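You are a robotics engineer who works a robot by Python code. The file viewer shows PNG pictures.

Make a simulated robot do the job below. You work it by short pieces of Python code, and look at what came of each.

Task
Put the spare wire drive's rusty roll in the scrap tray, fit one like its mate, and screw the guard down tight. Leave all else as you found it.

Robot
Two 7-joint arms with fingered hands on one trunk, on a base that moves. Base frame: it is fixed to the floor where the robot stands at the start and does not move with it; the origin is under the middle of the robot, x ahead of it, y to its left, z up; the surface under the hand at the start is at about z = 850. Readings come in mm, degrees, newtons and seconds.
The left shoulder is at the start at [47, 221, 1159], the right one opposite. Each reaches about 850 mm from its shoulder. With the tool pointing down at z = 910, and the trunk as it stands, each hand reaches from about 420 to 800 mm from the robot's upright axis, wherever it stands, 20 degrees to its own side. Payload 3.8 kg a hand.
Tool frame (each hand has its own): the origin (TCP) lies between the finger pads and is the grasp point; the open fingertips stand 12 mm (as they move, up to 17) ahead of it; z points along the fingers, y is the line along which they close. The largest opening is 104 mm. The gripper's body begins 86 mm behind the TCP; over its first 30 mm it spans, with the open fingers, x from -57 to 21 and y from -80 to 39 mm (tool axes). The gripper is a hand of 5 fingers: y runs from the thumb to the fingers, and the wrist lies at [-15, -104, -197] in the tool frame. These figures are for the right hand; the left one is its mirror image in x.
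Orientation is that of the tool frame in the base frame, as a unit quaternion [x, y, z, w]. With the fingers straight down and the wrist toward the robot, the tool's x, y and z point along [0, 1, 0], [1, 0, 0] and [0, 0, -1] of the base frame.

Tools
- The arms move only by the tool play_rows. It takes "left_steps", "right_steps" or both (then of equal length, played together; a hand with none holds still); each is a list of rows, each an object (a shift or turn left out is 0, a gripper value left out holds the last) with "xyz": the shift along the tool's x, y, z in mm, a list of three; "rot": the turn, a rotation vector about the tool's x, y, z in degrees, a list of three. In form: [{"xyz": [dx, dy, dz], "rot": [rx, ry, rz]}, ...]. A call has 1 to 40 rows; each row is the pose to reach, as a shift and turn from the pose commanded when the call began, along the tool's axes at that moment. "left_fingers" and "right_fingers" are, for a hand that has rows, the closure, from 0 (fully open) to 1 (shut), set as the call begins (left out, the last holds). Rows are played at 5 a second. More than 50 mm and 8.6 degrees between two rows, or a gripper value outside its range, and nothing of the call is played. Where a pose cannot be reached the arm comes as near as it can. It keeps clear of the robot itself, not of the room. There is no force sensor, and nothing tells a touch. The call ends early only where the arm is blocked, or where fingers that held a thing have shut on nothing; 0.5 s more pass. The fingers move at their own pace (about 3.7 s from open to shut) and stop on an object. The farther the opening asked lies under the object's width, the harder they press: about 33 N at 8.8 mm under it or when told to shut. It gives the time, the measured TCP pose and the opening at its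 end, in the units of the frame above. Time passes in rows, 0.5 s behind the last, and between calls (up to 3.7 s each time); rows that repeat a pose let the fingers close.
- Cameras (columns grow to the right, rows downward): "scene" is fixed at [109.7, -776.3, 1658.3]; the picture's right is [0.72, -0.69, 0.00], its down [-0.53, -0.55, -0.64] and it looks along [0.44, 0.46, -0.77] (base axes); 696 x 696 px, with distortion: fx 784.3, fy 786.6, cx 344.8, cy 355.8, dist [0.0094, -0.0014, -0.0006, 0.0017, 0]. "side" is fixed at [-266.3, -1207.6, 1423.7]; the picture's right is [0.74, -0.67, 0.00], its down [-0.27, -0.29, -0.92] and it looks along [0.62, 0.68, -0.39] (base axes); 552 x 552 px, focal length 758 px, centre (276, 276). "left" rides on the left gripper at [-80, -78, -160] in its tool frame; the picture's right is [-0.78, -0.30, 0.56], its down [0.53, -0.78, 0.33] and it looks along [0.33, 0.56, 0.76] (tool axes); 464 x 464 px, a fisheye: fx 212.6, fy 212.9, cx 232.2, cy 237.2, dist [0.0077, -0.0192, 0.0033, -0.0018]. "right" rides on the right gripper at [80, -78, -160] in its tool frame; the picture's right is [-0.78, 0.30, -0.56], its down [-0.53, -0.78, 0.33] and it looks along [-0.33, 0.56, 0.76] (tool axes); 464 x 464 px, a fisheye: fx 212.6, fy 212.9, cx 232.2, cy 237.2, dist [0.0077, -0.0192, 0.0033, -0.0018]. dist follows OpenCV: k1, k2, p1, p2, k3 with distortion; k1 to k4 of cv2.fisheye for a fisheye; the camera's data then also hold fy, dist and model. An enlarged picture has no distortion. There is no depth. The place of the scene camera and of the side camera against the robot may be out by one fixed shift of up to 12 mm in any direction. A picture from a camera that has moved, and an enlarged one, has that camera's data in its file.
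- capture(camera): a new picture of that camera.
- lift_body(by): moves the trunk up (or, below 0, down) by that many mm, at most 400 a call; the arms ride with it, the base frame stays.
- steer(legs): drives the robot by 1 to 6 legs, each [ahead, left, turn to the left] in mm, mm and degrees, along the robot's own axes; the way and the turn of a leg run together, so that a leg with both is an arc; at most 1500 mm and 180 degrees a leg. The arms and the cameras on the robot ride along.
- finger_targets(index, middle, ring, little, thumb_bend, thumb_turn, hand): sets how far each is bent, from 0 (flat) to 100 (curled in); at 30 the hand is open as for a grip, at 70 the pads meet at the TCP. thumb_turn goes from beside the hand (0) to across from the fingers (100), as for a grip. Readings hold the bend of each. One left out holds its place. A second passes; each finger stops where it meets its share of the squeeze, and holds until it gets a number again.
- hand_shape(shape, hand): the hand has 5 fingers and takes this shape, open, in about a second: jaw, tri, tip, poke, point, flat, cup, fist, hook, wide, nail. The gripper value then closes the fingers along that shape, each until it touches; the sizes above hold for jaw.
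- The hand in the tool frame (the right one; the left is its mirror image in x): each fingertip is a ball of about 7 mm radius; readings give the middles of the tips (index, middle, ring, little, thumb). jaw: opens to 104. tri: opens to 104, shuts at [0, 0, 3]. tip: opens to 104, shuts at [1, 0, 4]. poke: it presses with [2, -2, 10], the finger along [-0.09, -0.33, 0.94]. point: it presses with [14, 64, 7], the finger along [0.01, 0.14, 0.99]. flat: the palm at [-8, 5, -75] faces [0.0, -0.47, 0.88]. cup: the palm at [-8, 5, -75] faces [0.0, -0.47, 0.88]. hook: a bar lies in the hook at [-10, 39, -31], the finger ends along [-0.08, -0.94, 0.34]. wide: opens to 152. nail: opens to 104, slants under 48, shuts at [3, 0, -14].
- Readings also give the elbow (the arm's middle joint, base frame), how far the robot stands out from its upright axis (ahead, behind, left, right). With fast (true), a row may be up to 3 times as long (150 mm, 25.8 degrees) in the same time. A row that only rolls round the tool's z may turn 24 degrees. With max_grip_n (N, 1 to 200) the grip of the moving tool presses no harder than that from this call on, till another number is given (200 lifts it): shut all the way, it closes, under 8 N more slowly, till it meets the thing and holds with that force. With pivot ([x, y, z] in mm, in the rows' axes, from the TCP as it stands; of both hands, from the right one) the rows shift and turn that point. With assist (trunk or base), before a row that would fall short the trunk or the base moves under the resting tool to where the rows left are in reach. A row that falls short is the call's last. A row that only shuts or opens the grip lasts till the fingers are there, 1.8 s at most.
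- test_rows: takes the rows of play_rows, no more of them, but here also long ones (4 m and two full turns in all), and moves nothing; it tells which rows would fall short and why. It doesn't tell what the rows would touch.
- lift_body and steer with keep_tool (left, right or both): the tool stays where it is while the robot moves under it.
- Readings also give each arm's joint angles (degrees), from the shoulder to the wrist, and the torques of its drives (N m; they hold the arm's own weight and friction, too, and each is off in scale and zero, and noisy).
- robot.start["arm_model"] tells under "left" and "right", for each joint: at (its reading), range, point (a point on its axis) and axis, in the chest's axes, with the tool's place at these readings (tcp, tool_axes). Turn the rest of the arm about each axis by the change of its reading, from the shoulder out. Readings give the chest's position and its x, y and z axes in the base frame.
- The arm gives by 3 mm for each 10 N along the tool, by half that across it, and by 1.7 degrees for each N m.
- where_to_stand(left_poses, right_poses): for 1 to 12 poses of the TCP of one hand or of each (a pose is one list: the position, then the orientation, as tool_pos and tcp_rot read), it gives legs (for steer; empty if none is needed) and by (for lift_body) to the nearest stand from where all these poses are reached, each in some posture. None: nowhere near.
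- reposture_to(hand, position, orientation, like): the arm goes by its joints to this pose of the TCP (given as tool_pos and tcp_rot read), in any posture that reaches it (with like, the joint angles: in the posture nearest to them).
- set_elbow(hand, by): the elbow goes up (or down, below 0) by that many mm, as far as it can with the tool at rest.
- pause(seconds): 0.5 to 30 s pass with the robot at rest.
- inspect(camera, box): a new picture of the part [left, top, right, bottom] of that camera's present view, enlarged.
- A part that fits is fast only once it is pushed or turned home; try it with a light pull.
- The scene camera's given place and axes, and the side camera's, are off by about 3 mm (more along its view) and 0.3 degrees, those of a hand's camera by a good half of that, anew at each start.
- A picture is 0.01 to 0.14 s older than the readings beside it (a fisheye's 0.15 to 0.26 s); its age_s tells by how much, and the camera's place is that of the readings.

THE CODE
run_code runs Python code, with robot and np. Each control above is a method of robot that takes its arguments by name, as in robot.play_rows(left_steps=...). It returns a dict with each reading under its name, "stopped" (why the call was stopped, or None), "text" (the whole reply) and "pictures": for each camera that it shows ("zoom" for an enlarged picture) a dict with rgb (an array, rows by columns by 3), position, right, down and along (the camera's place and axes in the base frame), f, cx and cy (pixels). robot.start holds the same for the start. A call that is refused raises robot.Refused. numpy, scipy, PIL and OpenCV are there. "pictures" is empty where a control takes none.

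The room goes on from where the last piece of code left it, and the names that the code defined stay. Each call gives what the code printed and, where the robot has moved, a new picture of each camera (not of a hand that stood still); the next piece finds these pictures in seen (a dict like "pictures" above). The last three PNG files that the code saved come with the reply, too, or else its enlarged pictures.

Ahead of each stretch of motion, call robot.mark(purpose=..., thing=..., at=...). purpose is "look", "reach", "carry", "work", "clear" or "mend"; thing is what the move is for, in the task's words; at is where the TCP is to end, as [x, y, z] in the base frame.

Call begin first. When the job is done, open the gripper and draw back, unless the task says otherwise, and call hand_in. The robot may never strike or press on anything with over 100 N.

Request:
begin()

```text
The code runs in /workdir/runs/start0.
time: 0.0
left_tool_pos: [553.3, -3.7, 1083.9]
left_tcp_rot: [0.707, 0.707, -0.001, -0.001]
left_gripper_width: 103.6
left_shape: jaw
left_bend: [30.0, 30.0, 30.0, 30.0, 30.0, 97.0]
left_fingertips: [[-5.5, 57.9, 2.4], [10.9, 59.3, 3.5], [28.3, 60.2, 0.3], [43.1, 57.5, -18.7], [0.1, -58.8, 2.1]]
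left_joint angles: [67.7, -4.1, -31.7, 93.3, 9.6, -115.1, 35.0]
left_joint torques: [9.53, -2.93, 3.67, 3.33, -0.47, 0.61, -0.1]
left_elbow: [310.4, 186.4, 1037.5]
right_tool_pos: [361.5, -460.0, 1116.4]
right_tcp_rot: [0.707, 0.707, 0.0, 0.0]
right_gripper_width: 103.8
right_shape: jaw
right_bend: [30.0, 30.0, 30.0, 30.0, 30.0, 97.0]
right_fingertips: [[6.6, 58.1, 2.2], [-10.9, 59.3, 3.7], [-28.9, 59.3, 0.2], [-43.1, 57.0, -18.8], [0.7, -59.5, 2.2]]
right_joint angles: [9.8, 62.4, 49.0, 119.3, 74.8, -110.0, 7.9]
right_joint torques: [5.77, 11.59, 4.65, 2.61, -0.21, 0.81, -0.08]
right_elbow: [71.3, -489.7, 1044.0]
trunk travel left (down, up): [-236.0, 221.0]
robot x, y, heading: [0.5, 0.1, -0.0]
stands out: [629.0, 316.0, 301.0, 555.0]
chest position: [7.6, 0.7, 1162.8]
chest axes: [[0.9917, 0.0, -0.1285], [0.0, 1.0, 0.0001], [0.1285, -0.0001, 0.9917]]
at 0 s; pictures: scene, right, left, side
```

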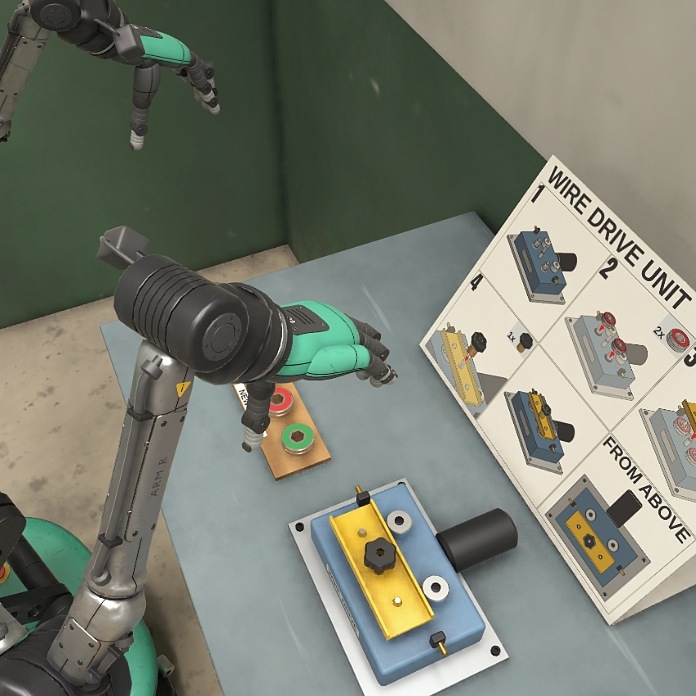

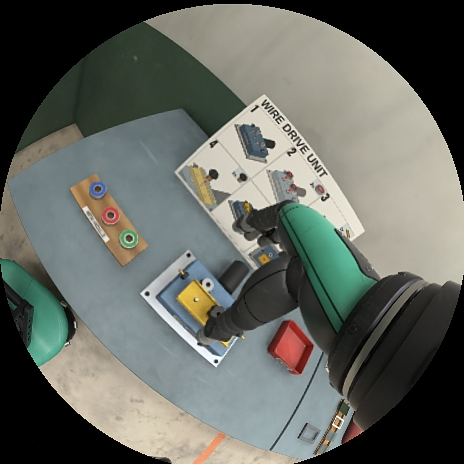

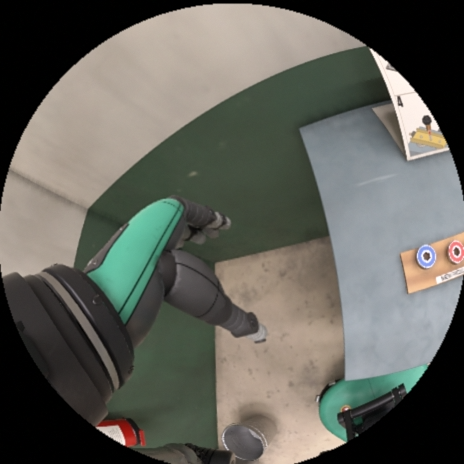

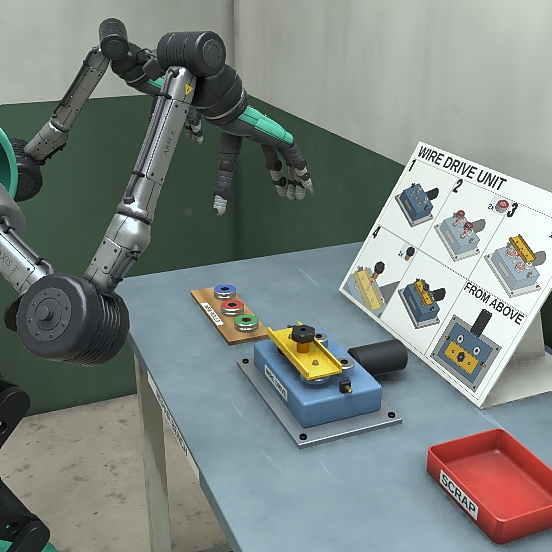

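```python
from PIL import Image
import numpy as np
def zoom(cam,box,name):
    r=robot.inspect(camera=cam,box=box)
    p=r['pictures']['zoom']
    Image.fromarray(p['rgb']).save(name)
    return p
z1=zoom('scene',[280,460,530,696],'a.png')
z2=zoom('side',[230,290,420,460],'b.png')
z3=zoom('side',[335,140,552,410],'c.png')
print({k:v for k,v in z1.items() if k!='rgb'}, z1['rgb'].shape)
print(robot.start.keys())
print(robot.start['arm_model'])
for k,p in robot.start['pictures'].items(): print(k,{a:b for a,b in p.items() if a!='rgb'})
```

```text
{'position': array([ 109.7, -776.3, 1658.3]), 'right': array([ 0.7215, -0.6924,  0.    ]), 'down': array([-0.5313, -0.5537, -0.6412]), 'along': array([ 0.444 ,  0.4626, -0.7674]), 'f': 2184.9, 'cx': 180.9, 'cy': -268.8, 'age_s': 0.113} (696, 696, 3)
dict_keys(['stopped', 'text', 'time', 'left_tool_pos', 'left_tcp_rot', 'left_gripper_width', 'left_shape', 'left_bend', 'left_fingertips', 'left_joint angles', 'left_joint torques', 'left_elbow', 'right_tool_pos', 'right_tcp_rot', 'right_gripper_width', 'right_shape', 'right_bend', 'right_fingertips', 'right_joint angles', 'right_joint torques', 'right_elbow', 'trunk travel left (down, up)', 'robot x, y, heading', 'stands out', 'chest position', 'chest axes', 'pictures', 'arm_model'])
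{'left': {'at': [67.7, -4.12, -31.7, 93.32, 9.64, -115.11, 34.98], 'range': [[-66.0, 170.0], [-23.0, 147.0], [-147.0, 147.0], [2.0, 144.0], [-164.0, 164.0], [-115.0, 115.0], [-172.0, 172.0]], 'point': [[39.7, 152.2, 0.2], [39.7, 221.3, 0.2], [120.6, 215.0, -32.9], [317.7, 184.8, -86.5], [370.0, 127.3, -10.0], [422.2, 11.5, 173.3], [460.6, 11.5, 134.0]], 'axis': [[0.0, -1.0, 0.0001], [0.3792, 0.0001, 0.9253], [-0.9229, 0.0719, 0.3782], [-0.2558, -0.8486, -0.463], [-0.2338, 0.519, -0.8222], [-0.4092, -0.8196, -0.401], [-0.6994, -0.0005, 0.7147]], 'slides': [False, False, False, False, False, False, False], 'tcp': [551.1, -3.4, -8.9], 'tool_axes': [[-0.0006, 1.0, 0.0001], [0.9917, 0.0006, 0.1284], [0.1284, 0.0002, -0.9917]]}, 'right': {'at': [9.75, 62.39, 48.97, 119.3, 74.84, -109.95, 7.87], 'range': [[-66.0, 170.0], [-23.0, 147.0], [-147.0, 147.0], [2.0, 144.0], [-164.0, 164.0], [-115.0, 115.0], [-172.0, 172.0]], 'point': [[39.7, -151.9, 0.3], [39.7, -220.9, 0.3], [46.6, -298.6, -39.7], [78.4, -490.1, -110.3], [133.0, -504.5, -17.0], [228.2, -475.7, 182.6], [266.7, -475.7, 143.3]], 'axis': [[0.0, -1.0, 0.0001], [-0.9855, 0.0, -0.1696], [0.0786, -0.8862, -0.4566], [-0.8421, -0.3042, 0.4454], [0.4269, 0.1289, 0.8951], [0.098, -0.9906, 0.0959], [0.6994, 0.0, -0.7148]], 'slides': [False, False, False, False, False, False, False], 'tcp': [357.1, -460.7, 0.4], 'tool_axes': [[0.0, 1.0, -0.0001], [0.9917, 0.0, 0.1284], [0.1284, -0.0001, -0.9917]]}}
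scene {'position': array([ 109.7, -776.3, 1658.3]), 'right': array([ 0.7215, -0.6924,  0.    ]), 'down': array([-0.5313, -0.5537, -0.6412]), 'along': array([ 0.444 ,  0.4626, -0.7674]), 'f': 784.3, 'cx': 344.8, 'cy': 355.8, 'fy': 786.6, 'dist': array([ 0.0094, -0.0014, -0.0006,  0.0017,  0.    ]), 'model': 'radial', 'age_s': 0.113}
right {'position': array([ 284. , -380.7, 1277.5]), 'right': array([ 0.2969, -0.7749,  0.5579]), 'down': array([-0.7762, -0.5362, -0.3317]), 'along': array([ 0.5562, -0.3346, -0.7607]), 'f': 212.6, 'cx': 232.2, 'cy': 237.2, 'fy': 212.9, 'dist': array([ 0.0077, -0.0192,  0.0033, -0.0018]), 'model': 'fisheye', 'age_s': 0.257}
left {'position': array([ 474.5,  -84.6, 1243.3]), 'right': array([-0.2947, -0.7759, -0.5578]), 'down': array([-0.7771,  0.5344, -0.3327]), 'along': array([ 0.5561,  0.3354, -0.7604]), 'f': 212.6, 'cx': 232.2, 'cy': 237.2, 'fy': 212.9, 'dist': array([ 0.0077, -0.0192,  0.0033, -0.0018]), 'model': 'fisheye', 'age_s': 0.227}
side {'position': array([ -266.3, -1207.6,  1423.7]), 'right': array([ 0.7391, -0.6736,  0.    ]), 'down': array([-0.2656, -0.2915, -0.919 ]), 'along': array([ 0.619 ,  0.6792, -0.3943]), 'f': 758.3, 'cx': 276.0, 'cy': 276.0, 'age_s': 0.103}
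at 0 s; pictures: a.png, b.png, c.png
```

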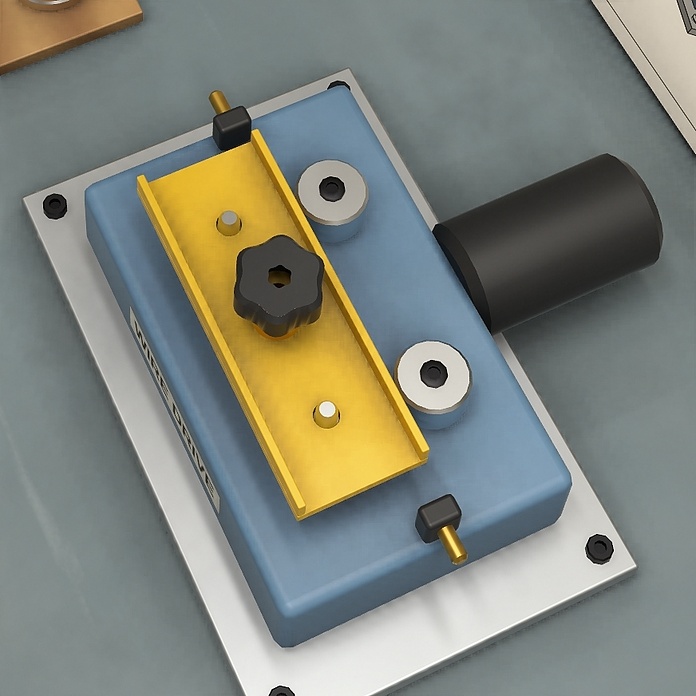

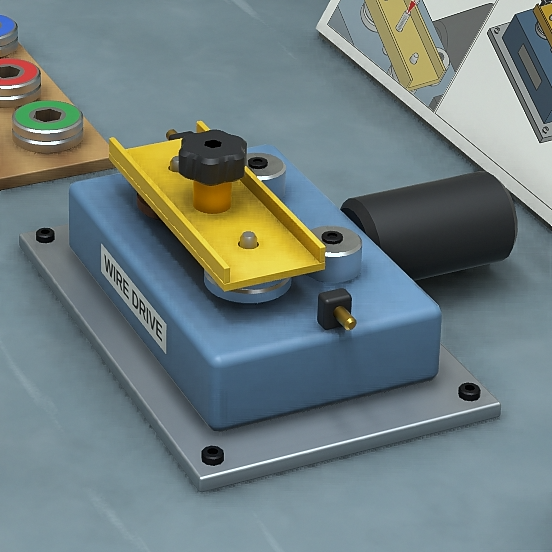

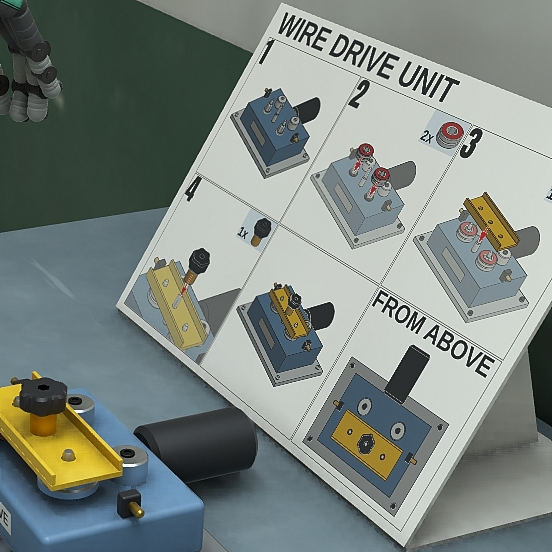

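```python
z=zoom('scene',[490,200,610,320],'a.png')
z=zoom('scene',[555,290,696,420],'b.png')
z=zoom('scene',[420,300,550,430],'c.png')
```

```text
at 0 s; pictures: a.png, b.png, c.png
```

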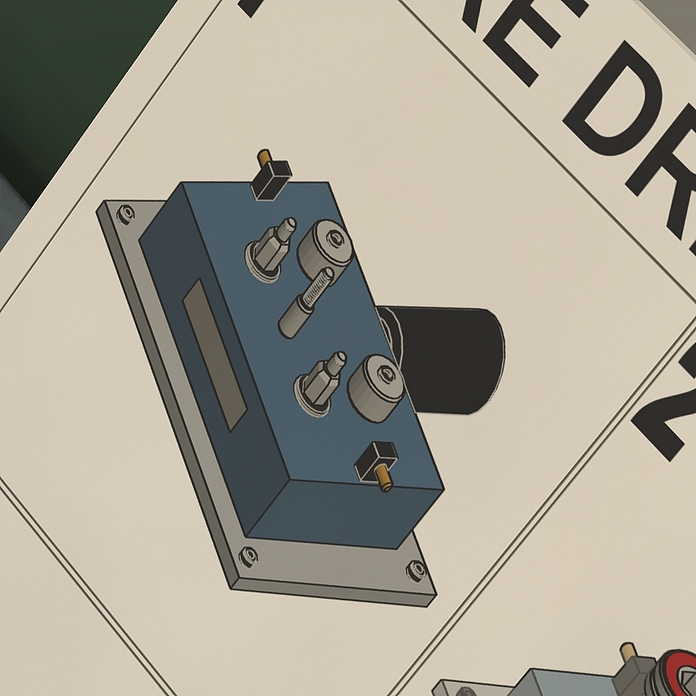

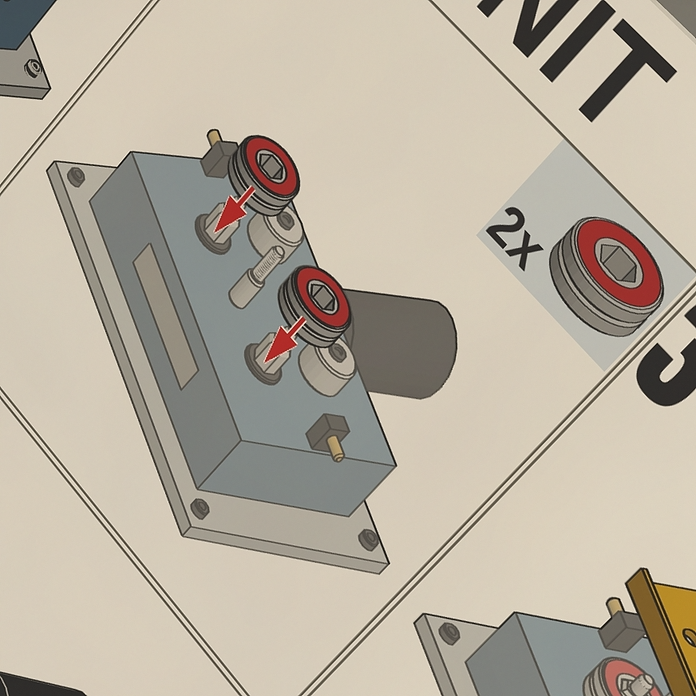

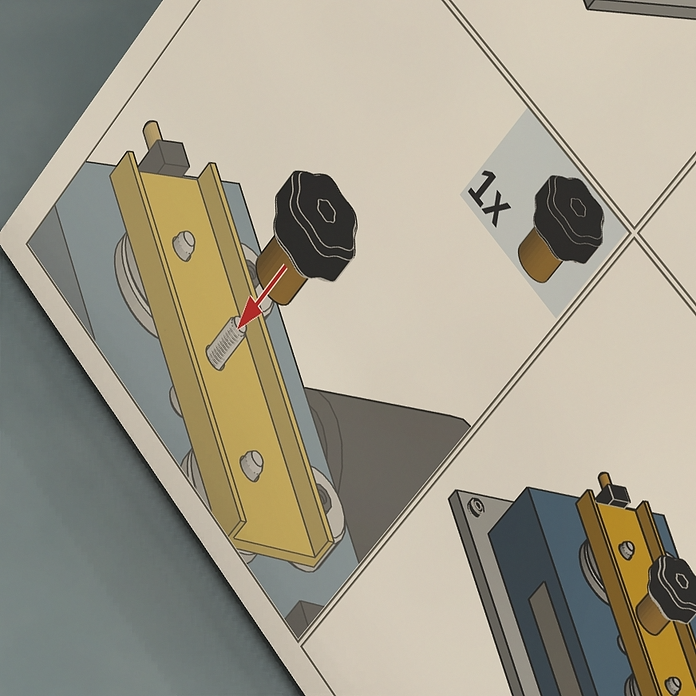

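```python
z=zoom('side',[475,215,552,300],'a.png')
zs_rolls=zoom('side',[185,265,277,357],'b.png')
zs_knob=zoom('side',[260,305,355,400],'c.png')
```

```text
at 0 s; pictures: a.png, b.png, c.png
```

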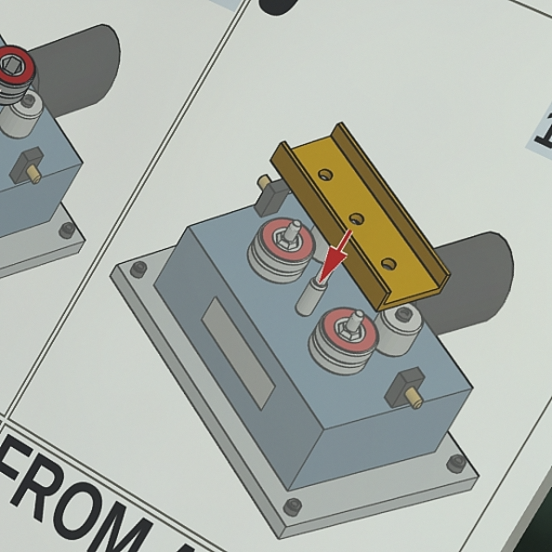

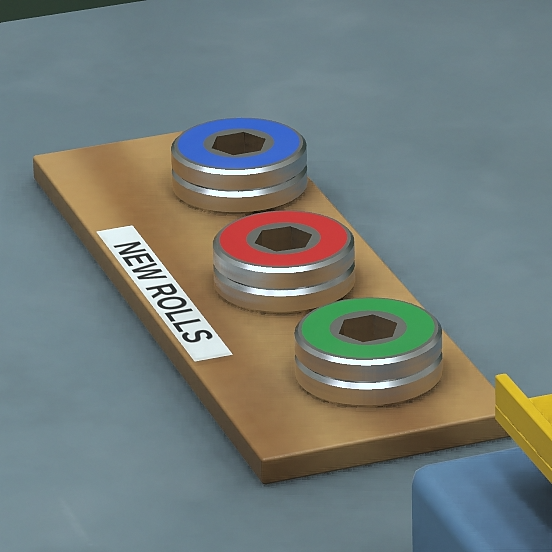

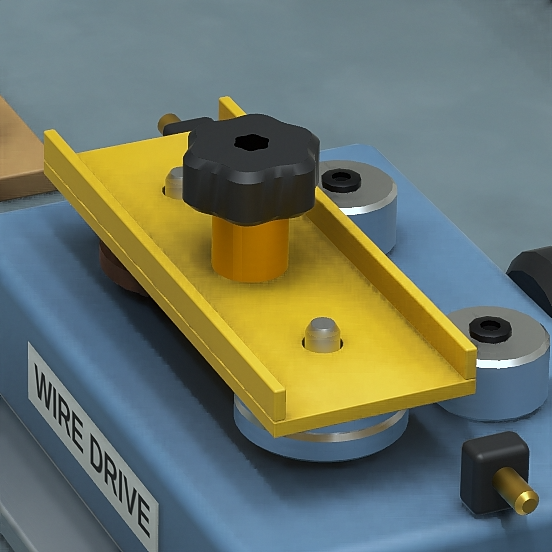

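```python
import cv2
from scipy.spatial.transform import Rotation as Rot
from scipy.optimize import least_squares
np.set_printoptions(precision=2,suppress=True,linewidth=150)
def camR(p):
    R=np.array([p['right'],p['down'],p['along']],float).T
    u,s,vt=np.linalg.svd(R); return u@vt
def ray(p,uv):
    fx=p['f'];fy=p.get('fy',fx)
    K=np.array([[fx,0,p['cx']],[0,fy,p['cy']],[0,0,1.]])
    pt=np.array([[uv]],float)
    m=p.get('model')
    if m=='fisheye': n=cv2.fisheye.undistortPoints(pt,K,np.array(p['dist'],float))[0,0]
    elif m=='radial': n=cv2.undistortPoints(pt,K,np.array(p['dist'],float))[0,0]
    else: n=np.array([(uv[0]-p['cx'])/fx,(uv[1]-p['cy'])/fy])
    d=camR(p)@np.array([n[0],n[1],1.]); return np.array(p['position'],float),d/np.linalg.norm(d)
def proj(p,X):
    X=np.atleast_2d(np.array(X,float)); c=(X-p['position'])@camR(p)
    fx=p['f'];fy=p.get('fy',fx)
    K=np.array([[fx,0,p['cx']],[0,fy,p['cy']],[0,0,1.]])
    m=p.get('model')
    if m=='fisheye': o=cv2.fisheye.projectPoints(c.reshape(-1,1,3),np.zeros(3),np.zeros(3),K,np.array(p['dist'],float))[0].reshape(-1,2)
    elif m=='radial': o=cv2.projectPoints(c.reshape(-1,1,3),np.zeros(3),np.zeros(3),K,np.array(p['dist'],float))[0].reshape(-1,2)
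    else: o=np.c_[c[:,0]/c[:,2]*fx+p['cx'],c[:,1]/c[:,2]*fy+p['cy']]
    return o
def tri(*obs):
    A=np.zeros((3,3));b=np.zeros(3);rs=[]
    for p,uv in obs:
        o,d=ray(p,uv);M=np.eye(3)-np.outer(d,d);A+=M;b+=M@o;rs.append((o,d))
    X=np.linalg.solve(A,b)
    return X,[round(float(np.linalg.norm(np.cross(X-o,d))),2) for o,d in rs]
def onz(p,uv,z):
    o,d=ray(p,uv);return o+d*(z-o[2])/d[2]
zc_knob=zoom('scene',[320,495,460,635],'a.png')
zr=zoom('right',[135,240,265,370],'b.png')
zr2=zoom('right',[60,170,160,270],'c.png')
for n,a,b in [('knob',(280,276),(251,142)),('pin near',(327,410),(323,323)),('guard near-left bot',(301,520),(276,437)),('idler near',(434,372),(490,325)),('idler far',(332,187),(341,175)),('brass',(460,559),(527,503))]:
    print(n,*tri((z1,a),(zs_knob,b)))
for n,a,b in [('plate L',(23,199),(20,236)),('plate R',(636,567),(500,404))]:
    print(n,*tri((z1,a),(z2,b)))
```

```text
knob [ 373.75 -555.37  953.12] [3.03, 3.03]
pin near [ 359.86 -593.4   926.25] [3.18, 3.18]
guard near-left bot [ 328.18 -611.38  917.2 ] [2.63, 2.63]
idler near [ 400.95 -607.4   915.77] [3.12, 3.12]
idler far [ 427.6  -532.18  916.39] [3.36, 3.36]
brass [ 361.02 -656.11  906.89] [3.05, 3.05]
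plate L [ 358.52 -429.69  857.27] [3.49, 3.49]
plate R [ 421.72 -694.21  856.69] [3.31, 3.31]
at 0 s; pictures: a.png, b.png, c.png
```

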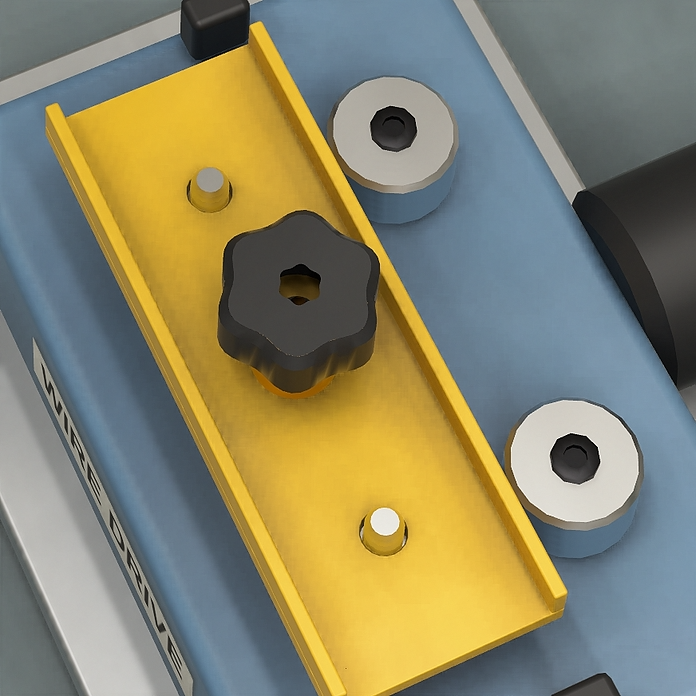

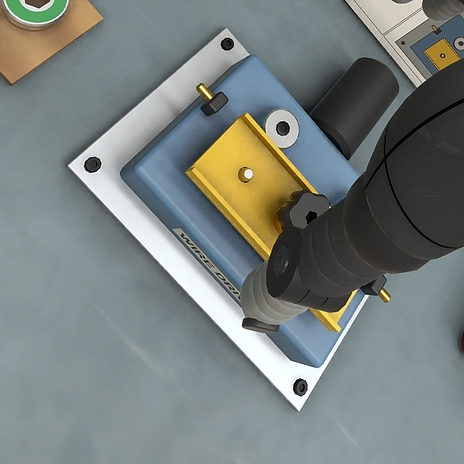

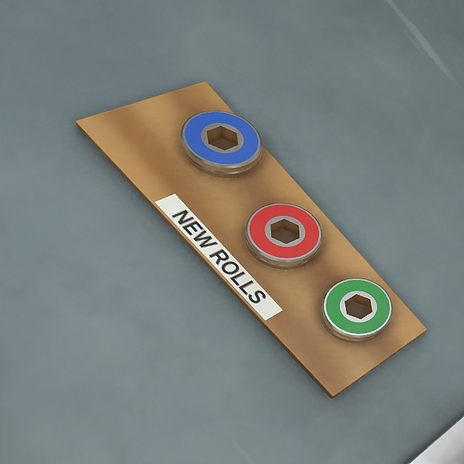

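```python
from PIL import ImageDraw
S=robot.start
def pose(r,h='right'):
    return np.array(r[h+'_tool_pos'],float),Rot.from_quat(r[h+'_tcp_rot']).as_matrix()
def tips(r,h='right'):
    t,R=pose(r,h); return np.array(r[h+'_fingertips'])@R.T+t
def draw(p,pts,name,rad=3,circ=None):
    im=Image.fromarray(p['rgb']).copy();d=ImageDraw.Draw(im)
    for i,(X,(u,v)) in enumerate(zip(np.atleast_2d(pts),proj(p,pts))):
        d.line([u-rad,v,u+rad,v],fill=(255,0,255));d.line([u,v-rad,u,v+rad],fill=(255,0,255))
        if circ:
            rr=circ*p['f']/((X-p['position'])@p['along']);d.ellipse([u-rr,v-rr,u+rr,v+rr],outline=(255,0,0))
    im.save(name)
za=zoom('scene',[225,300,405,480],'a.png');draw(za,tips(S),'a.png',circ=7)
zb=zoom('side',[200,120,325,245],'b.png');draw(zb,tips(S),'b.png',circ=7)
zc=zoom('scene',[115,45,235,165],'c.png');draw(zc,tips(S,'left'),'c.png',circ=7)
```

```text
at 0 s; pictures: a.png, b.png, c.png
```

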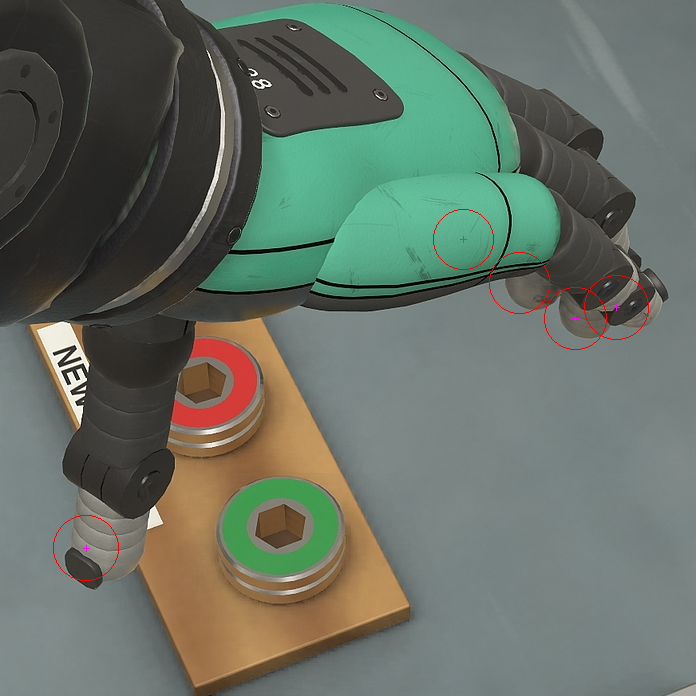

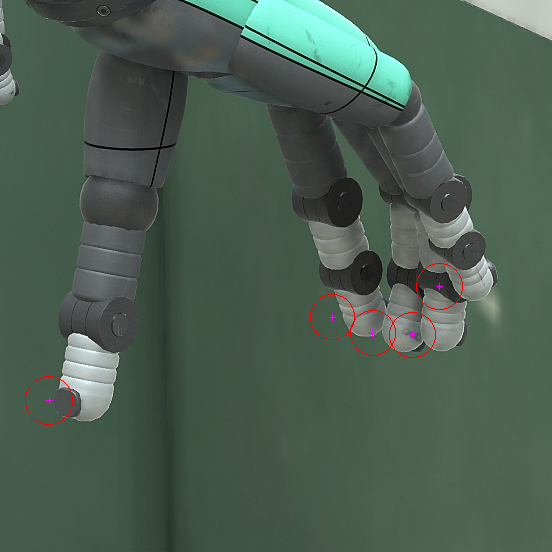

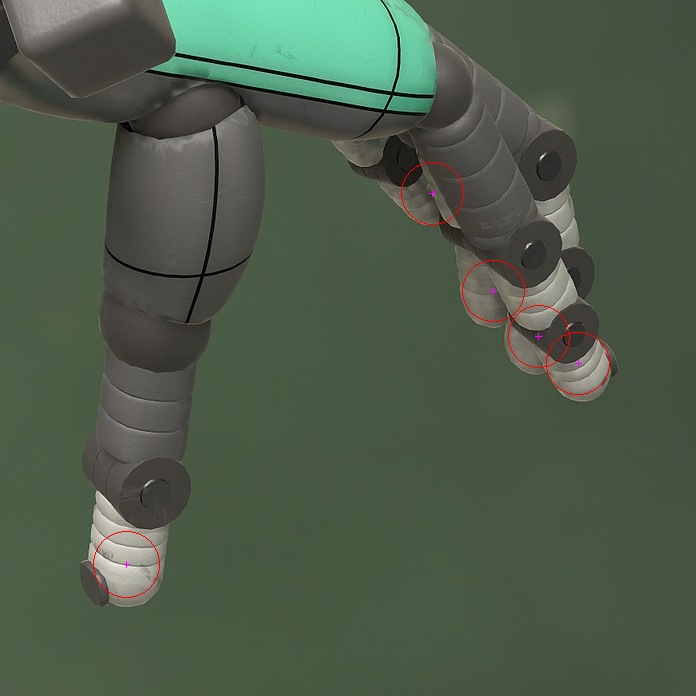

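```python
zl=zoom('left',[395,225,464,300],'a.png')
zr3=zoom('right',[160,255,235,330],'b.png')
zr4=zoom('right',[180,195,320,355],'c.png');draw(zr4,tips(S),'c.png',circ=7)
print(proj(za,tips(S)),proj(zb,tips(S)),proj(zc,tips(S,'left')))
print({k:v for k,v in zr3.items() if k!='rgb'})
```

```text
[[463.21 239.37]
 [519.6  283.08]
 [575.5  318.23]
 [616.51 307.51]
 [ 86.23 548.25]] [[332.2  317.08]
 [372.66 333.02]
 [412.38 334.91]
 [439.7  286.55]
 [ 49.11 400.37]] [[578.01 363.75]
 [538.93 336.08]
 [493.49 291.09]
 [432.34 193.94]
 [126.65 564.54]]
{'position': array([ 284. , -380.7, 1277.5]), 'right': array([ 0.3 , -0.77,  0.56]), 'down': array([-0.78, -0.54, -0.33]), 'along': array([ 0.56, -0.33, -0.76]), 'f': 1152.2, 'cx': 441.6, 'cy': -96.4, 'age_s': 0.257}
at 0 s; pictures: a.png, b.png, c.png
```

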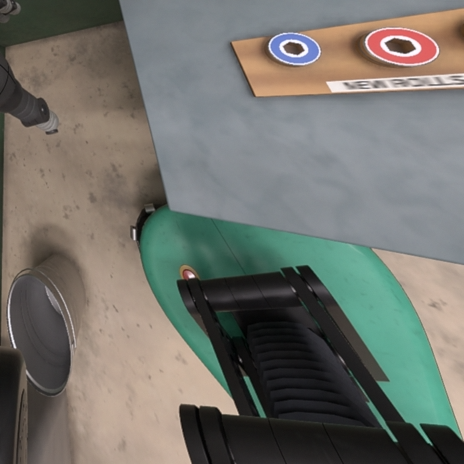

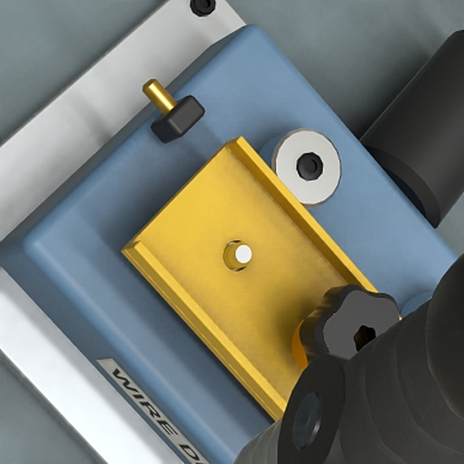

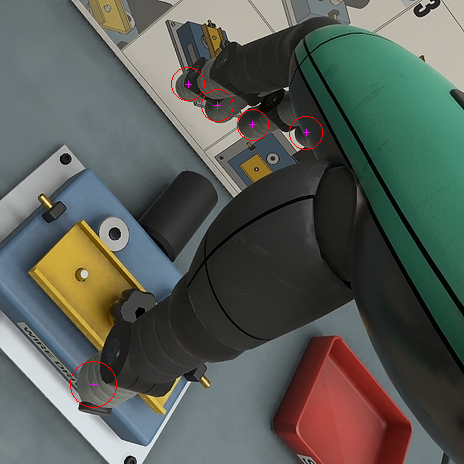

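```python
CAL={c:np.zeros(6) for c in ['scene','side','right','left']}
def cor(p,cam,c=None):
    c=CAL[cam] if c is None else c
    R=camR(p);q=dict(p);q['position']=np.array(p['position'])+R@c[:3]
    R2=R@Rot.from_rotvec(np.radians(c[3:])).as_matrix()
    q['right'],q['down'],q['along']=R2.T
    return q
OBS=[] # cam,pic,name or xyz,uv,sigma px
def add(cam,p,d,s=1.5):
    q={k:v for k,v in p.items() if k!='rgb'}
    for n,uv in (d.items() if isinstance(d,dict) else d): OBS.append((cam,q,n,np.array(uv,float),s))
add('scene',z1,{'scrA':(55,205),'scrB':(599,548),'plL':(23,199),'plR':(636,567),'plT':(349,69),'brassN':(460,559)})
add('scene',zc_knob,{'knob0':(300,284),'pinN':(385,521),'pinF':(210,180),'idlN':(576,456),'idlF':(394,126),'gFLo':(46,107),'gFRo':(262,22),'gNRo':(568,595)},2)
add('scene',za,{'green':(281,525),'bdNR':(411,605),'bdNL':(195,685)},2)
add('side',z2,{'scrA':(45,233),'scrB':(469,388),'scrC':(212,452),'plL':(20,236),'plR':(500,404),'plN':(200,479)})
add('side',zs_knob,{'knob0':(251,142),'pinN':(323,323),'idlN':(490,325),'idlF':(341,175),'brassN':(527,503),'gFLo':(44,131),'gFRo':(231,96),'gNRo':(477,349)},2)
add('side',zs_rolls,{'green':(368,328),'red':(284,239),'blue':(239,143),'bdFL':(33,156),'bdNL':(263,461)},2)
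add('right',zr,{'scrA':(92,164),'scrC':(300,387),'plL':(68,166),'plT':(227,27),'plN':(300,411)},1.2)
add('right',zr3,{'pinF':(244,254),'idlF':(311,166),'gFRo':(241,137)},1.5)
add('right',zr2,{'blue':(222,138),'red':(285,231),'green':(358,306),'bdFL':(76,122),'bdNL':(333,396),'bdNR':(427,328)},1.2)
add('left',zl,{'blue':(294,47),'red':(401,45),'bdFL':(254,96)},1.5)
T=tips(S);TL=tips(S,'left')
add('scene',za,[(T[4],(107,550)),(T[1],(531,283)),(T[2],(588,312))],5)
add('side',zb,[(T[4],(87,397)),(T[0],(363,314)),(T[1],(404,330)),(T[2],(441,329)),(T[3],(472,281))],4)
add('scene',zc,[(TL[4],(127,574)),(TL[0],(579,372)),(TL[1],(535,345)),(TL[2],(491,300))],5)
PT={}
def BA(verbose=True):
    names=sorted({o[2] for o in OBS if isinstance(o[2],str)})
    names=[n for n in names if sum(1 for o in OBS if isinstance(o[2],str) and o[2]==n)>1]
    obs=[o for o in OBS if not isinstance(o[2],str) or o[2] in names]
    cams=list(CAL)
    X0=[tri(*[(cor(o[1],o[0]),o[3]) for o in obs if isinstance(o[2],str) and o[2]==n])[0] for n in names]
    x0=np.r_[np.concatenate([CAL[c] for c in cams]),np.zeros(3),np.concatenate(X0)]
    def f(x):
        C={c:x[6*i:6*i+6] for i,c in enumerate(cams)};sh=x[24:27];P=dict(zip(names,x[27:].reshape(-1,3)))
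        r=[]
        for cam,p,n,uv,s in obs:
            r.append((proj(cor(p,cam,C[cam]),P[n] if isinstance(n,str) else n)[0]-uv)/s)
        for c in cams:
            if c in('scene','side'):
                R=camR(S['pictures'][c]);r.append((C[c][:3]-R.T@sh)/[2.5,2.5,4]);r.append(C[c][3:]/0.25)
            else: r.append(C[c][:3]/[1.3,1.3,2]);r.append(C[c][3:]/0.15)
        r.append(sh/6)
        return np.concatenate(r)
    s=least_squares(f,x0)
    cov=np.sqrt(np.diag(np.linalg.inv(s.jac.T@s.jac)))
    for i,c in enumerate(cams): CAL[c]=s.x[6*i:6*i+6]
    PT.update(dict(zip(names,s.x[27:].reshape(-1,3))))
    if verbose:
        print('cost',2*s.cost,len(s.fun)-len(x0));print(CAL,s.x[24:27])
        for n,e in zip(names,cov[27:].reshape(-1,3)): print(n,PT[n],e)
        for o,r in zip(obs,s.fun[:2*len(obs)].reshape(-1,2)):
            if np.abs(r).max()>2: print('out',o[0],o[2],r)
BA()
```

```text
cost 29.39456384235441 64
{'scene': array([-7.77,  1.7 , -2.  ,  0.13,  0.41,  0.18]), 'side': array([-10.22,   1.69,  -0.04,   0.03,   0.05,  -0.07]), 'right': array([ 0.05, -0.89, -2.56,  0.04, -0.08,  0.1 ]), 'left': array([ 0.1 ,  2.18, -0.54, -0.13,  0.02,  0.16])} [-7.07  4.56 -0.73]
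bdFL [ 455.94 -172.21  855.34] [1.21 1.44 1.84]
bdNL [ 384.74 -369.29  855.52] [1.   1.   1.49]
bdNR [ 452.3  -393.79  855.65] [1.36 1.13 2.52]
blue [ 487.37 -232.37  870.59] [1.22 1.24 1.67]
brassN [ 355.93 -652.47  906.29] [1.19 1.28 1.5 ]
gFLo [ 369.19 -478.77  927.36] [0.97 1.   1.29]
gFRo [ 415.88 -496.19  927.54] [0.89 0.87 1.14]
gNRo [ 368.97 -624.4   928.  ] [1.08 1.16 1.37]
green [ 436.78 -351.13  870.23] [1.04 1.02 1.5 ]
idlF [ 423.5  -528.26  915.11] [0.93 0.92 1.19]
idlN [ 396.05 -603.96  915.21] [1.1  1.16 1.39]
knob0 [ 369.28 -551.23  951.91] [0.97 1.02 1.22]
pinF [ 382.93 -513.69  925.03] [0.93 0.9  1.47]
pinN [ 355.61 -589.13  924.91] [1.04 1.11 1.33]
plL [ 355.13 -425.    855.34] [1.01 0.99 1.56]
plN [ 277.53 -640.07  856.08] [1.17 1.3  1.54]
plR [ 416.38 -691.    856.68] [1.43 1.46 1.94]
plT [ 495.25 -475.54  855.93] [1.46 1.1  2.46]
red [ 455.45 -292.39  870.46] [1.12 1.12 1.54]
scrA [ 361.55 -437.28  859.31] [1.01 0.99 1.54]
scrB [ 410.18 -677.84  861.56] [1.4  1.43 1.89]
scrC [ 290.76 -633.02  859.79] [1.16 1.28 1.52]
at 0 s; pictures: none, as the robot has not moved
```

```python
def ortho(p,cam,c,half=30,n=600,name=None,rings=(),grid=5):
    # picture right = base +x, picture up = base +y
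    q=cor(p,cam);s=2*half/n
    xs=(np.arange(n)-n/2)*s
    X,Y=np.meshgrid(c[0]+xs,c[1]-xs)
    uv=proj(q,np.c_[X.ravel(),Y.ravel(),np.full(X.size,c[2])]).astype(np.float32)
    im=cv2.remap(p['rgb'],uv[:,0].reshape(n,n),uv[:,1].reshape(n,n),cv2.INTER_CUBIC)
    im=Image.fromarray(im);d=ImageDraw.Draw(im)
    d.line([n/2-6,n/2,n/2+6,n/2],fill=(255,0,255));d.line([n/2,n/2-6,n/2,n/2+6],fill=(255,0,255))
    for r in rings:
        for a in range(0,360,10):
            u,v=n/2+r/s*np.cos(np.radians(a)),n/2-r/s*np.sin(np.radians(a));d.ellipse([u-1,v-1,u+1,v+1],fill=(0,255,255) if a%30 else (255,0,0))
    if name: im.save(name)
    return im
ortho(zc_knob,'scene',PT['knob0'],name='a.png',rings=(16,19))
ortho(za,'scene',PT['green'],name='b.png',rings=(8,20))
def circ(c,r,z,n=36):
    a=np.linspace(0,2*np.pi,n,endpoint=False);return np.c_[c[0]+r*np.cos(a),c[1]+r*np.sin(a),np.full(n,z)]
k=PT['knob0']
draw(cor(zs_knob,'side'),np.r_[circ(k,18,952),circ(k,18,939),circ(k,10,919),circ(PT['pinN'],20,901)],'c.png',rad=1)
```

```text
at 0 s; pictures: a.png, b.png, c.png
```

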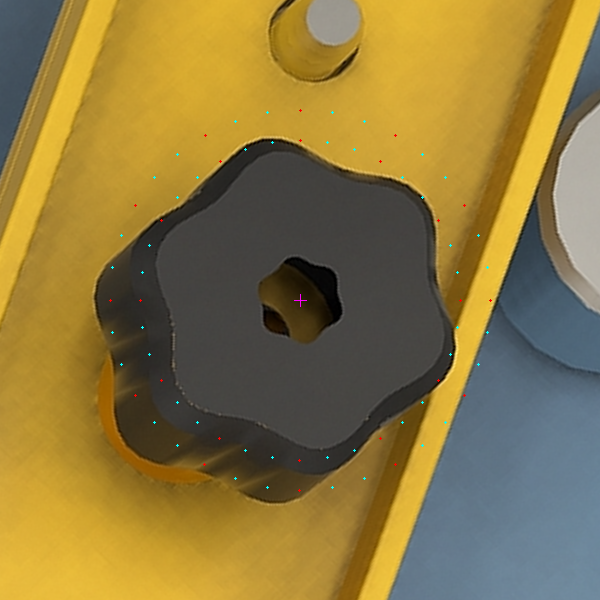

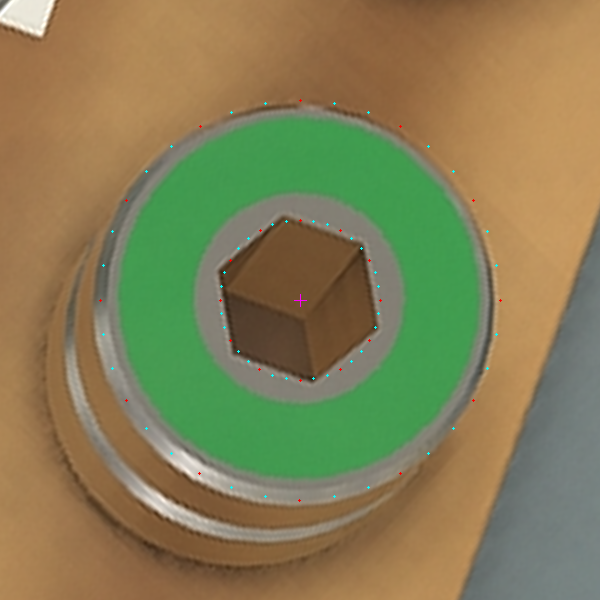

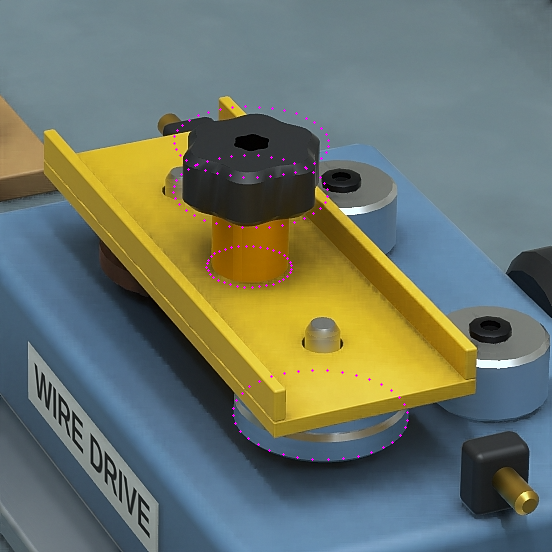

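```python
def Rdown(psi,tilt=0,roll=0):
    R0=np.array([[0,1,0],[1,0,0],[0,0,-1.]])
    return Rot.from_euler('z',psi,degrees=True).as_matrix()@R0@Rot.from_euler('xy',[tilt,roll],degrees=True).as_matrix()
CMD={h:pose(S,h) for h in('left','right')}
def rows_for(poses,h='right'):
    t0,R0=CMD[h]
    return [{'xyz':[float(v) for v in R0.T@(np.array(t)-t0)],'rot':[float(v) for v in Rot.from_matrix(R0.T@R).as_rotvec(degrees=True)]} for t,R in poses]
K=np.array([369.3,-551.3,948])
for sg in(1,-1):
    ps=[(K,Rdown(sg*a)) for a in range(0,180,10)]
    r=robot.test_rows(right_steps=rows_for(ps));print(r['text']);
print(r.keys())
```

```text
right hand would fall short: row 18 (row 18: joint 6, 7 at its end (1 is at the shoulder); short by 1.0 mm and 5.0 degrees; another posture of the arm reaches the last pose; with assist the robot looks for a place from which the rows are in reach)
right fingertips at the last pose, as now bent (base frame): [[311.0, -548.0, 947.0], [313.0, -531.0, 946.0], [316.0, -514.0, 950.0], [321.0, -500.0, 969.0], [428.0, -562.0, 948.0]]
every row is in reach
right fingertips at the last pose, as now bent (base frame): [[313.0, -568.0, 947.0], [309.0, -552.0, 946.0], [306.0, -535.0, 950.0], [306.0, -520.0, 969.0], [428.0, -542.0, 948.0]]
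dict_keys(['stopped', 'text', 'every row is in reach', 'right fingertips at the last pose, as now bent (base frame)', 'pictures'])
at 0 s; pictures: scene, side
```

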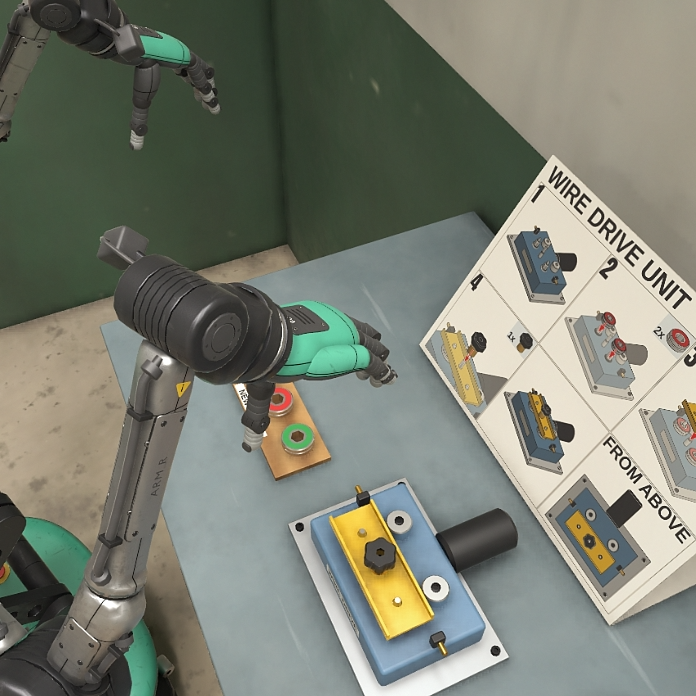

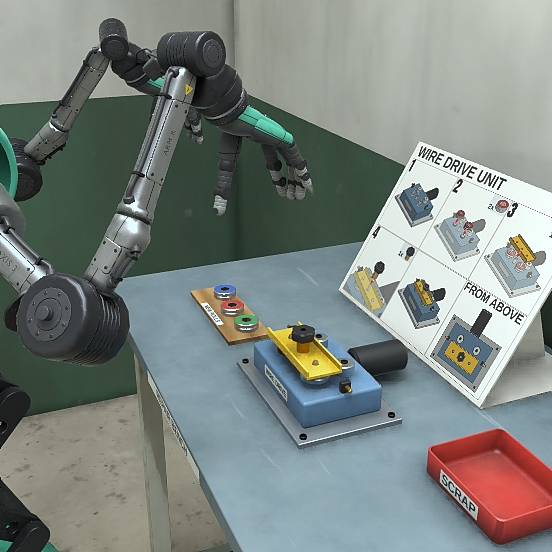

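```python
P0=S['pictures']
sc=cor(P0['scene'],'scene');sd=cor(P0['side'],'side');rh=cor(P0['right'],'right')
for n,a,b in [('TL',(554,155),(421,141)),('BL',(420,343),(339,288)),('BR',(610,624),(481,407))]:
    print(n,*tri((sc,a),(sd,b)))
print('table',onz(sc,(101,325),850),onz(sc,(226,695),850),onz(sc,(474,211),850),onz(sd,(236,551),850))
zt1=zoom('right',[255,305,325,385],'a.png');zt2=zoom('side',[415,415,552,552],'b.png')
AM=S['arm_model']['right']
def fk(q,r=S):
    M=np.eye(4);pts=[]
    for i in range(7):
        a=np.array(AM['axis'][i]);a=a/np.linalg.norm(a);p=np.array(AM['point'][i])
        pts.append(M[:3,:3]@p+M[:3,3])
        Ri=Rot.from_rotvec(a*np.radians(q[i]-AM['at'][i])).as_matrix();Mi=np.eye(4);Mi[:3,:3]=Ri;Mi[:3,3]=p-Ri@p
        M=M@Mi
    C=np.array(r['chest axes']).T;c=np.array(r['chest position'])
    t=M[:3,:3]@AM['tcp']+M[:3,3];R=M[:3,:3]@np.array(AM['tool_axes']).T
    return C@t+c,C@R,np.array(pts)@C.T+c
print(fk(S['right_joint angles']))
rg=np.array(AM['range'])
def ik(t,R,q0):
    def f(q):
        a,B,_=fk(q);return np.r_[a-t,3*Rot.from_matrix(R.T@B).as_rotvec(degrees=True),0.02*(q-q0)]
    s=least_squares(f,np.clip(q0,rg[:,0]+.1,rg[:,1]-.1),bounds=(rg[:,0],rg[:,1]));return s.x,np.linalg.norm(s.fun[:6])
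for sg in(1,-1):
    q=np.array(S['right_joint angles'])
    for a in range(0,180,20):
        q,e=ik(K,Rdown(sg*a),q);P=fk(q)[2];print(sg*a,q.round(),round(e,1),P[3].round(),P[5].round())
```

```text
TL [ 803.41 -398.93 1115.56] [0.28, 0.28]
BL [ 661.71 -347.07  857.77] [0.38, 0.38]
BR [ 519.86 -742.93  855.02] [0.4, 0.4]
table [372.94 -12.38 850.  ] [ 189.17 -518.9   850.  ] [ 934.67 -216.04  850.  ] [ 107.12 -722.61  850.  ]
(array([ 361.65, -460.23, 1117.64]), array([[ 0.,  1.,  0.],
       [ 1., -0., -0.],
       [-0.,  0., -1.]]), array([[  47.01, -151.2 , 1157.98],
       [  47.01, -220.2 , 1157.97],
       [  48.75, -297.9 , 1117.43],
       [  71.26, -489.41, 1043.37],
       [ 137.28, -503.83, 1128.97],
       [ 257.1 , -475.05, 1314.84],
       [ 290.25, -475.1 , 1270.93]]))
0 [ -6.  44.  52. 109.  62. -92. -18.] 0.0 [  20. -440.  965.] [ 265. -566. 1145.]
20 [ -3.  48.  50. 100.  73. -96. -38.] 0.0 [  34. -453.  979.] [ 276. -601. 1145.]
40 [   1.   54.   45.   90.   82. -102.  -56.] 0.0 [  52. -468. 1000.] [ 299. -630. 1145.]
60 [   8.   60.   35.   80.   89. -109.  -74.] 0.0 [  73. -481. 1026.] [ 330. -649. 1145.]
80 [  19.   66.   19.   71.   95. -115.  -92.] 0.0 [  95. -491. 1056.] [ 366. -657. 1145.]
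100 [  40.   77.  -18.   63.  108. -115. -112.] 0.1 [ 110. -503. 1110.] [ 402. -651. 1145.]
120 [  97.   79.  -92.   60.  117. -115. -133.] 0.2 [ 133. -501. 1157.] [ 434. -634. 1145.]
140 [ 122.   73. -128.   61.  119. -115. -153.] 0.0 [ 153. -492. 1187.] [ 459. -607. 1145.]
160 [ 129.   70. -138.   66.  113. -115. -169.] 0.0 [ 159. -488. 1202.] [ 473. -573. 1145.]
0 [ -6.  44.  52. 109.  62. -92. -18.] 0.0 [  20. -440.  965.] [ 265. -566. 1145.]
-20 [ -6.  41.  50. 116.  47. -92.   2.] 0.0 [  18. -429.  954.] [ 266. -530. 1145.]
-40 [ -4.  40.  45. 120.  33. -96.  22.] 0.0 [  25. -425.  949.] [ 280. -496. 1145.]
-60 [  -0.   41.   38.  121.   20. -105.   41.] 0.0 [  43. -427.  949.] [ 304. -468. 1145.]
-80 [   6.   43.   29.  118.   10. -115.   58.] 0.0 [  68. -431.  955.] [ 336. -451. 1145.]
-100 [  -8.   74.   23.  112.   41. -115.  103.] 0.0 [  55. -504. 1081.] [ 373. -446. 1145.]
-120 [ -19.   94.   22.  104.   65. -111.  131.] 0.0 [  85. -511. 1174.] [ 408. -453. 1145.]
-140 [ -29.  104.   26.   94.   82. -110.  149.] 0.0 [ 118. -501. 1209.] [ 440. -473. 1145.]
-160 [ -36.  109.   29.   84.   95. -111.  163.] 0.0 [ 142. -491. 1220.] [ 462. -501. 1145.]
at 0 s; pictures: a.png, b.png
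```

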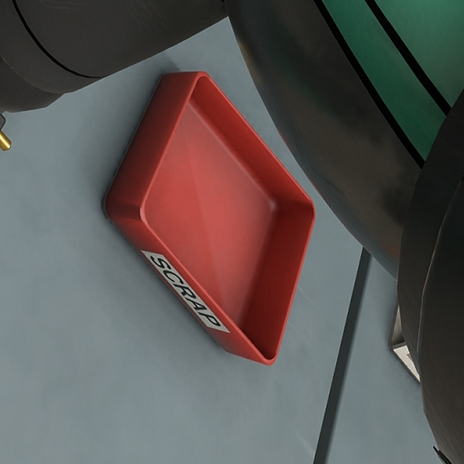

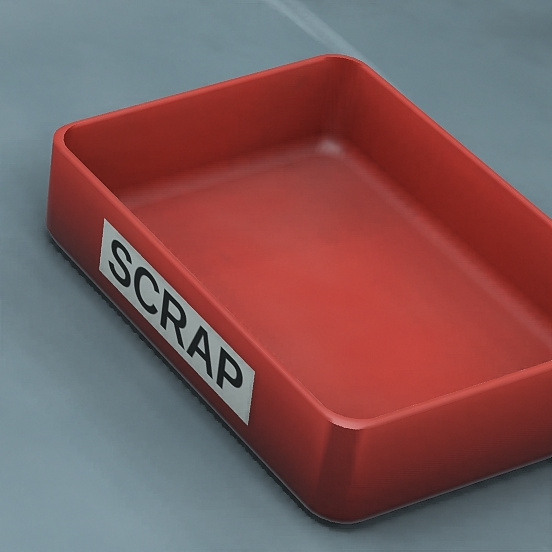

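```python
from scipy.interpolate import PchipInterpolator
LAST=S
CUR=np.array([361.5,-460.0,1116.4,0.,0.,0.])  # x,y,z,psi,tilt,roll as commanded
CMD['right']=(CUR[:3].copy(),Rdown(0))
def yaw(R): return np.degrees(np.arctan2(R[1,1],R[0,1]))
def show(r):
    t,R=pose(r);e=Rot.from_matrix(CMD['right'][1].T@R).as_rotvec(degrees=True)
    print('t',r['time'],'stop',r['stopped'],'pos',t,'yaw',round(yaw(R),1),'err',t-CMD['right'][0],e,'w',r['right_gripper_width'])
    print('  tips',r['right_fingertips'],'bend',r['right_bend']);print('  q',r['right_joint angles'],'tq',r['right_joint torques'],'chest',r['chest position'])
def play(ws,f=None,quiet=False,**kw):
    global CUR,LAST
    ws=[np.r_[w,np.zeros(6-len(w))] for w in ws]
    ps=[(w[:3],Rdown(*w[3:])) for w in ws]
    a=dict(right_steps=rows_for(ps),**kw)
    if f is not None: a['right_fingers']=float(f)
    r=robot.play_rows(**a);LAST=r
    CUR=ws[-1].copy();CMD['right']=(CUR[:3].copy(),ps[-1][1])
    if not quiet: show(r)
    if r['stopped'] or 'short' in r['text']: print(r['text'])
    return r
def path(*wp,v=35,w=8.0,nmin=2):
    W=np.array([CUR]+[np.r_[x,np.zeros(6-len(x))] for x in wp],float)
    cost=lambda D: np.maximum(np.linalg.norm(D[:,:3],axis=1)/v,np.linalg.norm(D[:,3:],axis=1)/w)
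    s=np.r_[0,np.cumsum(np.maximum(cost(np.diff(W,axis=0)),1e-3))]
    F=PchipInterpolator(s,W);u=np.linspace(0,s[-1],400);D=F(u)
    L=np.r_[0,np.cumsum(cost(np.diff(D,axis=0)))]
    n=max(nmin,int(np.ceil(L[-1]+1)))
    st=np.ones(n);st[0]=.5;st[-1]=.5
    return list(F(np.interp(np.cumsum(st)/st.sum()*L[-1],L,u)))
def op(mm): return 1-mm/104.
robot.mark(purpose='reach',thing='guard knob',at=[369.3,-551.3,953])
r=robot.hand_shape(shape='tri',hand='right');show(r)
r=play(path([369.3,-551.3,985,-109]),f=op(52))
```

```text
t 0.9 stop None pos [ 361.4 -460.  1116.4] yaw 0.0 err [-0.1  0.   0. ] [0. 0. 0.] w 102.1
  tips [[7.5, 58.3, 3.3], [-8.5, 58.9, 4.9], [-24.6, -7.6, -50.1], [-35.7, -9.8, -55.2], [0.7, -59.5, 2.2]] bend [31.0, 30.0, 92.0, 92.0, 30.0, 97.0]
  q [9.8, 62.4, 49.0, 119.3, 74.8, -110.0, 7.9] tq [5.78, 11.74, 4.67, 2.69, -0.2, 0.8, -0.1] chest [7.5, 0.7, 1162.8]
t 4.5 stop None pos [ 370.3 -552.2  986.1] yaw -109.2 err [ 1.  -0.9  1.1] [-0.11  0.02  0.23] w 50.7
  tips [[7.1, 33.6, 4.0], [-8.8, 33.5, 3.5], [-25.0, -6.7, -55.3], [-36.3, -8.0, -62.3], [-0.1, -33.9, 3.0]] bend [50.0, 50.0, 95.0, 96.0, 52.0, 100.0]
  q [-34.1, 87.8, 46.5, 108.3, 57.3, -115.3, 117.0] tq [7.73, 8.79, 7.1, 1.78, -0.81, -0.26, -0.11] chest [7.5, 0.7, 1162.9]
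at 4 s; pictures: scene, right, side
```

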